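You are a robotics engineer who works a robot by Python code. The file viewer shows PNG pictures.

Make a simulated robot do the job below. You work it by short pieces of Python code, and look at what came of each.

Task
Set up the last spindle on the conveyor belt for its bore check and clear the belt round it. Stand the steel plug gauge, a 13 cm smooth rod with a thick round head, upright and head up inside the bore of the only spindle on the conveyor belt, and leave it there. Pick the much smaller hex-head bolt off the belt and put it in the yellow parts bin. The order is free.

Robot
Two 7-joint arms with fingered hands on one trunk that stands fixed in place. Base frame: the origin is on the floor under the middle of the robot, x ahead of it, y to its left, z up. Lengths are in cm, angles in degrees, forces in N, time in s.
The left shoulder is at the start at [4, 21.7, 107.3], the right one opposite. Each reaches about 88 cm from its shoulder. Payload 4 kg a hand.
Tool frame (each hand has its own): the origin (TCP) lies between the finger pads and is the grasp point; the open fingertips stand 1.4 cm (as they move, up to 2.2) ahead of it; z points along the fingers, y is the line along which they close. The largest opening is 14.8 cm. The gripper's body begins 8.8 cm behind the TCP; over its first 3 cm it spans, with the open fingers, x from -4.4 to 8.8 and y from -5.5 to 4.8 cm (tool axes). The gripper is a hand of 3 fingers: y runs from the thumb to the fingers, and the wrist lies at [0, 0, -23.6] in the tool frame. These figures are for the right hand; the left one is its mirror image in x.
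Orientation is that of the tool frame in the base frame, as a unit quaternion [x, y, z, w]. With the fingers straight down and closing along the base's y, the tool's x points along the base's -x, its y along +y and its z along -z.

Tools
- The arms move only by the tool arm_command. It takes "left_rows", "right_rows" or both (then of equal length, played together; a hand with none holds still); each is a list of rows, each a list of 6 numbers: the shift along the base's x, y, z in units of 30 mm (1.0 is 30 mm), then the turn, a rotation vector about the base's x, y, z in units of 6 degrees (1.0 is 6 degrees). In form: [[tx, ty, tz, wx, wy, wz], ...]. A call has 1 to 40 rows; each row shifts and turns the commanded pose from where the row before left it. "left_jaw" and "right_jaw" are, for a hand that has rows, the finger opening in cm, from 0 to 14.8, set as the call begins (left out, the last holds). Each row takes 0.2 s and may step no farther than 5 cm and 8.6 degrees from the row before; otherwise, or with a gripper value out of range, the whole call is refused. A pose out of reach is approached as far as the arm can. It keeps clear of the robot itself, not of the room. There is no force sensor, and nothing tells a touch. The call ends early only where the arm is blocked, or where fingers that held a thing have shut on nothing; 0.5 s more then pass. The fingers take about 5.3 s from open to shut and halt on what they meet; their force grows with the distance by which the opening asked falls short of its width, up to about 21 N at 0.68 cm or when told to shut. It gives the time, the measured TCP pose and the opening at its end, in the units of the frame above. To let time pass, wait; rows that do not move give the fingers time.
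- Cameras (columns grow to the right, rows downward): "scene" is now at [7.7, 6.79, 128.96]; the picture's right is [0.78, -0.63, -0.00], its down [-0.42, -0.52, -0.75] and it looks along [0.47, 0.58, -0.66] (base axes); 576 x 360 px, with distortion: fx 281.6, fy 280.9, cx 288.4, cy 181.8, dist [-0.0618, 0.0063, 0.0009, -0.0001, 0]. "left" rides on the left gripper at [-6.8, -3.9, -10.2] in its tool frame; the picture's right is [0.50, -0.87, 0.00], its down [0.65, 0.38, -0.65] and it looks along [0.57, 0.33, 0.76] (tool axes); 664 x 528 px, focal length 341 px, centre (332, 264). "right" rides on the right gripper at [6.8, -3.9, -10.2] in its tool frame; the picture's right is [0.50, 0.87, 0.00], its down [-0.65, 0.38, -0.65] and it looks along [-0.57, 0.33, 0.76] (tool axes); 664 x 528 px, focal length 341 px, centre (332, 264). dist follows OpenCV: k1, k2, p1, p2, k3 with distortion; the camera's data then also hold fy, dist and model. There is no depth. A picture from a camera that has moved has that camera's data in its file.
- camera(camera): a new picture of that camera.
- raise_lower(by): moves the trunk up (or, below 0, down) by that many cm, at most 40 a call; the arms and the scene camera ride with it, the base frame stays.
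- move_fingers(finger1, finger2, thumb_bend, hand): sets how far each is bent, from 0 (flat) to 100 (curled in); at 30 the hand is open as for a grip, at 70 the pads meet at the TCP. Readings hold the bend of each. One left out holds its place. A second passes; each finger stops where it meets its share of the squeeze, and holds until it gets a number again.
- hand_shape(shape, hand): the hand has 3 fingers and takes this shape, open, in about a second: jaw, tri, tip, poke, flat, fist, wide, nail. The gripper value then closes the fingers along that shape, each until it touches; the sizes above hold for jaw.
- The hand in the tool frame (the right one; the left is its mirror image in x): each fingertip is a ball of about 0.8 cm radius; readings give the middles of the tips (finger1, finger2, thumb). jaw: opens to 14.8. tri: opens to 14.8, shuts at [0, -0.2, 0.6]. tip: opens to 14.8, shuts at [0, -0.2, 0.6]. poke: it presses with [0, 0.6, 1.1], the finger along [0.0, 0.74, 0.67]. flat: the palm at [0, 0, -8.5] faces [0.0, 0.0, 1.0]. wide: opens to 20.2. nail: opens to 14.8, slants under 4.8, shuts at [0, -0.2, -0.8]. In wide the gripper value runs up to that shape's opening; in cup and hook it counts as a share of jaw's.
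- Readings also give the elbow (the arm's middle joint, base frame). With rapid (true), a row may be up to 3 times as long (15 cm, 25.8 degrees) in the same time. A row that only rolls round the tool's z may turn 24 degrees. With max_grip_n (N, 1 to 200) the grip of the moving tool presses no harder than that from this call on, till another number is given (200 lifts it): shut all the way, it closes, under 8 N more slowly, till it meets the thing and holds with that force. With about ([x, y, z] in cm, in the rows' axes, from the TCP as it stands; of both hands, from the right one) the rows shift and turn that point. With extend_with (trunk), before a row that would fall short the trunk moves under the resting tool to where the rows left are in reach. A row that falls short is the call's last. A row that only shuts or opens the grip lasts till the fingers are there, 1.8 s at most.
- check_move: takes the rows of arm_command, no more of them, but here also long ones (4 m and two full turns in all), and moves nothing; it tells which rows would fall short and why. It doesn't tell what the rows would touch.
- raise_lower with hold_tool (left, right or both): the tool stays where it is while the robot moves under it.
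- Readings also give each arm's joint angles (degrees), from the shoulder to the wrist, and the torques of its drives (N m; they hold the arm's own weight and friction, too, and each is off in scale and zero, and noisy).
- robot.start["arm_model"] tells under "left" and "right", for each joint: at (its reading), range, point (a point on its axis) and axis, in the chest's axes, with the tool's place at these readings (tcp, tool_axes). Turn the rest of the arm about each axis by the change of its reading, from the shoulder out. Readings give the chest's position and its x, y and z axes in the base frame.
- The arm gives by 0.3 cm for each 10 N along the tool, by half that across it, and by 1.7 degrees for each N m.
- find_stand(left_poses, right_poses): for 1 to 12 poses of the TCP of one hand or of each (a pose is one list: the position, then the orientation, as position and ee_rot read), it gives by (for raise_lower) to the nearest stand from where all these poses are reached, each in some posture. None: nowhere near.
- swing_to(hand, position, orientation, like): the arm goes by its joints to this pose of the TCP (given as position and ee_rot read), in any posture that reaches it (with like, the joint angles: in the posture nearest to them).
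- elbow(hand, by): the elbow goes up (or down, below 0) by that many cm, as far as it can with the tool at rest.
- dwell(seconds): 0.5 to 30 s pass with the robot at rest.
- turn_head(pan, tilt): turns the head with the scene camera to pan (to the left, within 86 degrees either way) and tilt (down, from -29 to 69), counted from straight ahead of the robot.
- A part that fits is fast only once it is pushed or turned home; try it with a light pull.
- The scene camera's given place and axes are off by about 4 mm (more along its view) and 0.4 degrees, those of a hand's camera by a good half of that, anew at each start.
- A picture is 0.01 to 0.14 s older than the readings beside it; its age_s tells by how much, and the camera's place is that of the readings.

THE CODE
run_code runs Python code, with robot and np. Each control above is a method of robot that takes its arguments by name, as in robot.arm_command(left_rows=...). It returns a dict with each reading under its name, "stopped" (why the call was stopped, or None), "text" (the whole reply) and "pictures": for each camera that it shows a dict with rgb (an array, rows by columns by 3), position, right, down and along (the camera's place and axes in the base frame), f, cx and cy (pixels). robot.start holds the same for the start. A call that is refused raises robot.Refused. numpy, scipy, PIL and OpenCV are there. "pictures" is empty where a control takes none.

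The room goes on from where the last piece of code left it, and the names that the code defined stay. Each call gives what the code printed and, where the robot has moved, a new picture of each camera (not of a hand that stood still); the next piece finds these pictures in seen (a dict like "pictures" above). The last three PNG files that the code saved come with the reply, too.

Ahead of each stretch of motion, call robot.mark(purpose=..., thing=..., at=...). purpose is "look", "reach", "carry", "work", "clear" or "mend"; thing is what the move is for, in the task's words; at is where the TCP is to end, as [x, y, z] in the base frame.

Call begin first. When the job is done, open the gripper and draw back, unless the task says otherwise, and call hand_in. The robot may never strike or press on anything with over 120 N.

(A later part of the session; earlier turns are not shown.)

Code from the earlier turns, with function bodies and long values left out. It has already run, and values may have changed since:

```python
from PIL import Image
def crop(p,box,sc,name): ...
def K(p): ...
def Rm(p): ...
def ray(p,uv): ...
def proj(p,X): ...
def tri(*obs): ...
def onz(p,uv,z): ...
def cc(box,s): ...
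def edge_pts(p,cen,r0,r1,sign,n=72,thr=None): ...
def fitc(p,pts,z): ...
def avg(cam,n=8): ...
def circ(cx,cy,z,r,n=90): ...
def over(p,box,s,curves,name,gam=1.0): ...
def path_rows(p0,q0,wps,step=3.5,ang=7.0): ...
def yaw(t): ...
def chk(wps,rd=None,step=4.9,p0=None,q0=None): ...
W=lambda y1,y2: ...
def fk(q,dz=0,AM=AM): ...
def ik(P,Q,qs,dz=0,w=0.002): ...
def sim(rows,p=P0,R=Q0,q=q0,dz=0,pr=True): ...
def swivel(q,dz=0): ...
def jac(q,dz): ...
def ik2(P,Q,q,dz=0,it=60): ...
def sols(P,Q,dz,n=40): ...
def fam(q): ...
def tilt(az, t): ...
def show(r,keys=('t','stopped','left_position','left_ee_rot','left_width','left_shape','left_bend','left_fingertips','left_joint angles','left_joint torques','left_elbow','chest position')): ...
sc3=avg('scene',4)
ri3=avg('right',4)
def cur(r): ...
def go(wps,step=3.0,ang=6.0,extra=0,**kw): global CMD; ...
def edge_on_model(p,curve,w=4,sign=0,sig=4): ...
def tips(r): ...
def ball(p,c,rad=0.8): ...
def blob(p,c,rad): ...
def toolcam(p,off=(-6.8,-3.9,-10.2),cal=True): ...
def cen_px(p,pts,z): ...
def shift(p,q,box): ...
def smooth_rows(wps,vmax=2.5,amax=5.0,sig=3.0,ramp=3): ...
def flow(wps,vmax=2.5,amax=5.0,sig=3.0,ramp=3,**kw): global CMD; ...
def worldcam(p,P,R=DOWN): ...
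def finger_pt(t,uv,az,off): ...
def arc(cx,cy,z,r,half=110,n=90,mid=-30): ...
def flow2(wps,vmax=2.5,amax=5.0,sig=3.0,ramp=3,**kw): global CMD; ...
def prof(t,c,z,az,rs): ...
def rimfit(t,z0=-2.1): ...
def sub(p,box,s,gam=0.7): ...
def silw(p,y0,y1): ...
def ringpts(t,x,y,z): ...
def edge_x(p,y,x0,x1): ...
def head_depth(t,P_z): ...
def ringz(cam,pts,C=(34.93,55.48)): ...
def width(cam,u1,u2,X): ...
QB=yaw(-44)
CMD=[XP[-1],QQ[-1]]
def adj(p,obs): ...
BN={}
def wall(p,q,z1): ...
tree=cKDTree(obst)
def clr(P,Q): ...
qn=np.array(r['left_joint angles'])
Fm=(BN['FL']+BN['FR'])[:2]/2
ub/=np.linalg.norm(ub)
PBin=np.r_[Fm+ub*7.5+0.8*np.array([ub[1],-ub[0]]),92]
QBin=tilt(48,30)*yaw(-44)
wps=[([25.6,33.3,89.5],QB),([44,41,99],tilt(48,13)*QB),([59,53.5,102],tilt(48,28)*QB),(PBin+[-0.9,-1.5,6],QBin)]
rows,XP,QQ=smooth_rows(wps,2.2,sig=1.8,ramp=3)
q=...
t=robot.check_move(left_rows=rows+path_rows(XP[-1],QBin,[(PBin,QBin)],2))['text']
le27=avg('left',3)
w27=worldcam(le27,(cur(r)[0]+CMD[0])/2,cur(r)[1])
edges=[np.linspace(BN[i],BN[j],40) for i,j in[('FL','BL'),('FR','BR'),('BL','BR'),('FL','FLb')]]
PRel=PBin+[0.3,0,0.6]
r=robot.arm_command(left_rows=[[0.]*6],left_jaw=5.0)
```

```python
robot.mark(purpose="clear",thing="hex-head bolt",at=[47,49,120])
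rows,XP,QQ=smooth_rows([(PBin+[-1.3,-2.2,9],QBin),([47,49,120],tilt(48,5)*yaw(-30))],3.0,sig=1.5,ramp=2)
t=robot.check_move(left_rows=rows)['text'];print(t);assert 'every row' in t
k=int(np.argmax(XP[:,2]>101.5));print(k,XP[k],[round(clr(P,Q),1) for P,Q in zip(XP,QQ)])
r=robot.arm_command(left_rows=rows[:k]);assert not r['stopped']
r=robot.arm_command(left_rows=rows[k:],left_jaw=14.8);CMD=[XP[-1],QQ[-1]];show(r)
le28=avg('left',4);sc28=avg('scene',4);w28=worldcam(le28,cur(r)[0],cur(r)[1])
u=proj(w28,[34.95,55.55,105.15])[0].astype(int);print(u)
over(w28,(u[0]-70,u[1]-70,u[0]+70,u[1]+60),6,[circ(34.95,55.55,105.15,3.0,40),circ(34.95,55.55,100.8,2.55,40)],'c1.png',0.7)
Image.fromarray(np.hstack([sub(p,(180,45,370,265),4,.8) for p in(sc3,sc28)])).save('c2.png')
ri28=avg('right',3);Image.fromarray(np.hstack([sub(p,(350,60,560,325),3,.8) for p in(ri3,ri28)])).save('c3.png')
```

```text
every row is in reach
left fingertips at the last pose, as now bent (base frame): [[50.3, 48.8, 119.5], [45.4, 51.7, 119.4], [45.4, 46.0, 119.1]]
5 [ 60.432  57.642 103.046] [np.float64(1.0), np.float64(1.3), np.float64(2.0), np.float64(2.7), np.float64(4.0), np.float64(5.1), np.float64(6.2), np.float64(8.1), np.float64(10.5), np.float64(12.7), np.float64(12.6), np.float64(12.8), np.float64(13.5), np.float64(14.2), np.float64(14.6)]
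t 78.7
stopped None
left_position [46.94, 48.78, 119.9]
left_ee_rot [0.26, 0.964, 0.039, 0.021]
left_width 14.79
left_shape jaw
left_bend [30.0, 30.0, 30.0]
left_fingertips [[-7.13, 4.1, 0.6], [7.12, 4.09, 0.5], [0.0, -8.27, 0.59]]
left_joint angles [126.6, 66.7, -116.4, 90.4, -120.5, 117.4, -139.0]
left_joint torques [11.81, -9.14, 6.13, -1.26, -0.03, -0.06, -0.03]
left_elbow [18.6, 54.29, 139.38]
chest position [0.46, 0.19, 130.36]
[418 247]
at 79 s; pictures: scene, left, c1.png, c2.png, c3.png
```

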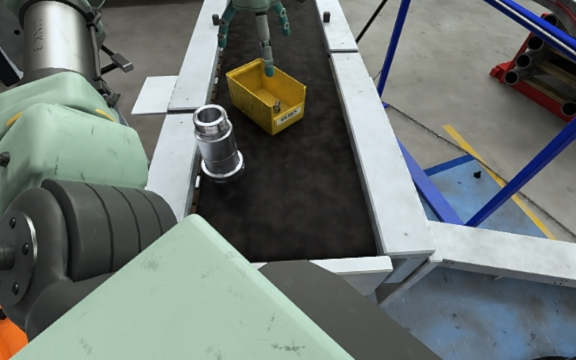

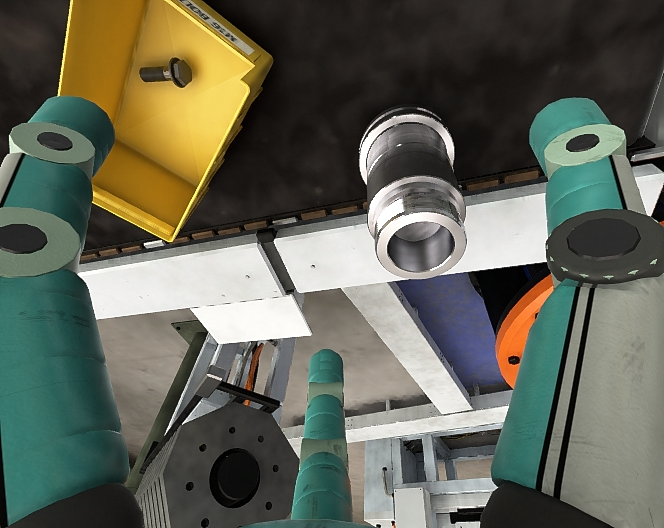

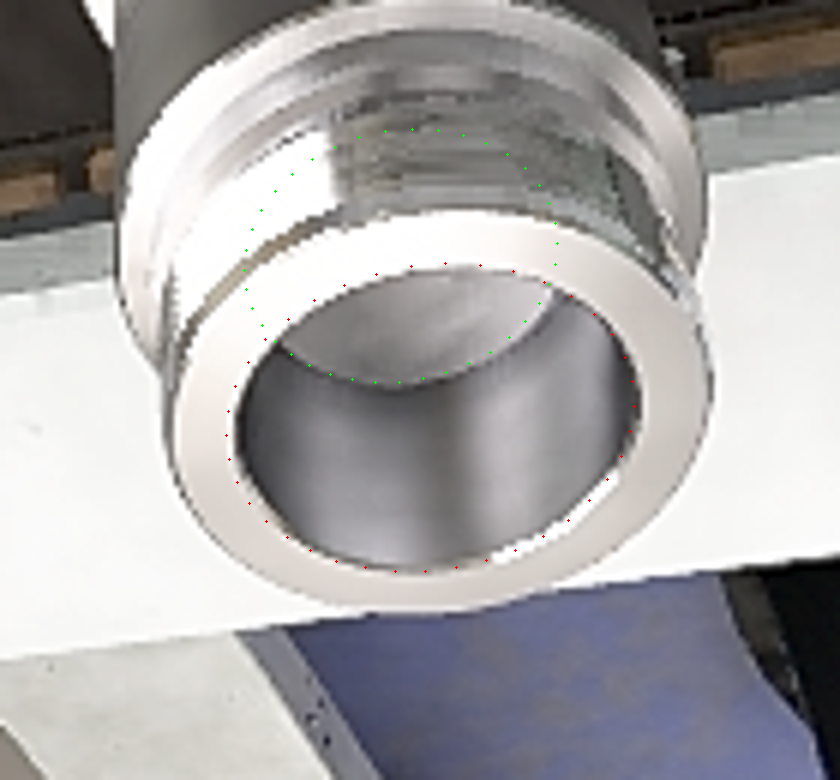

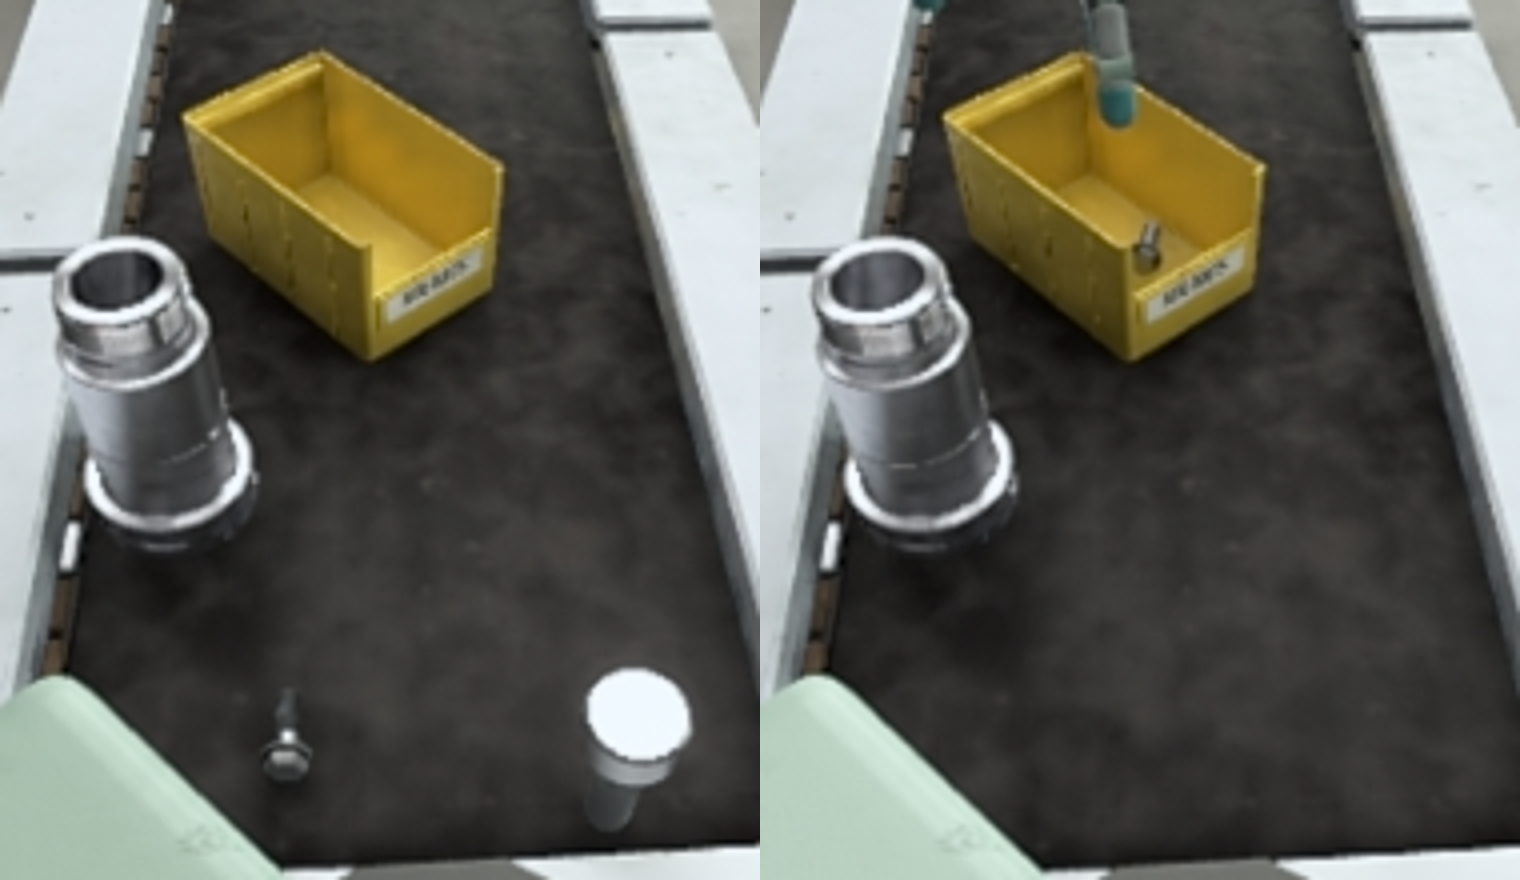

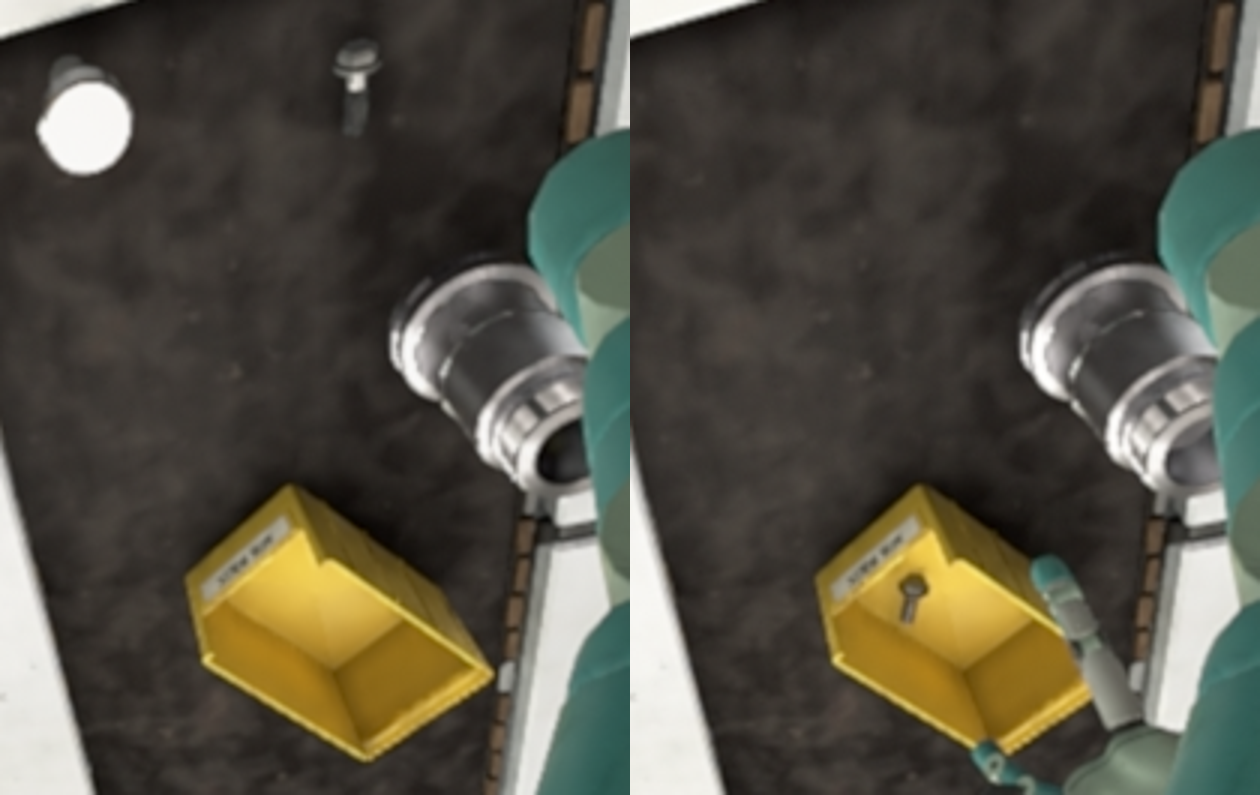

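Request:
hand_in()

```text
Handed in.
```

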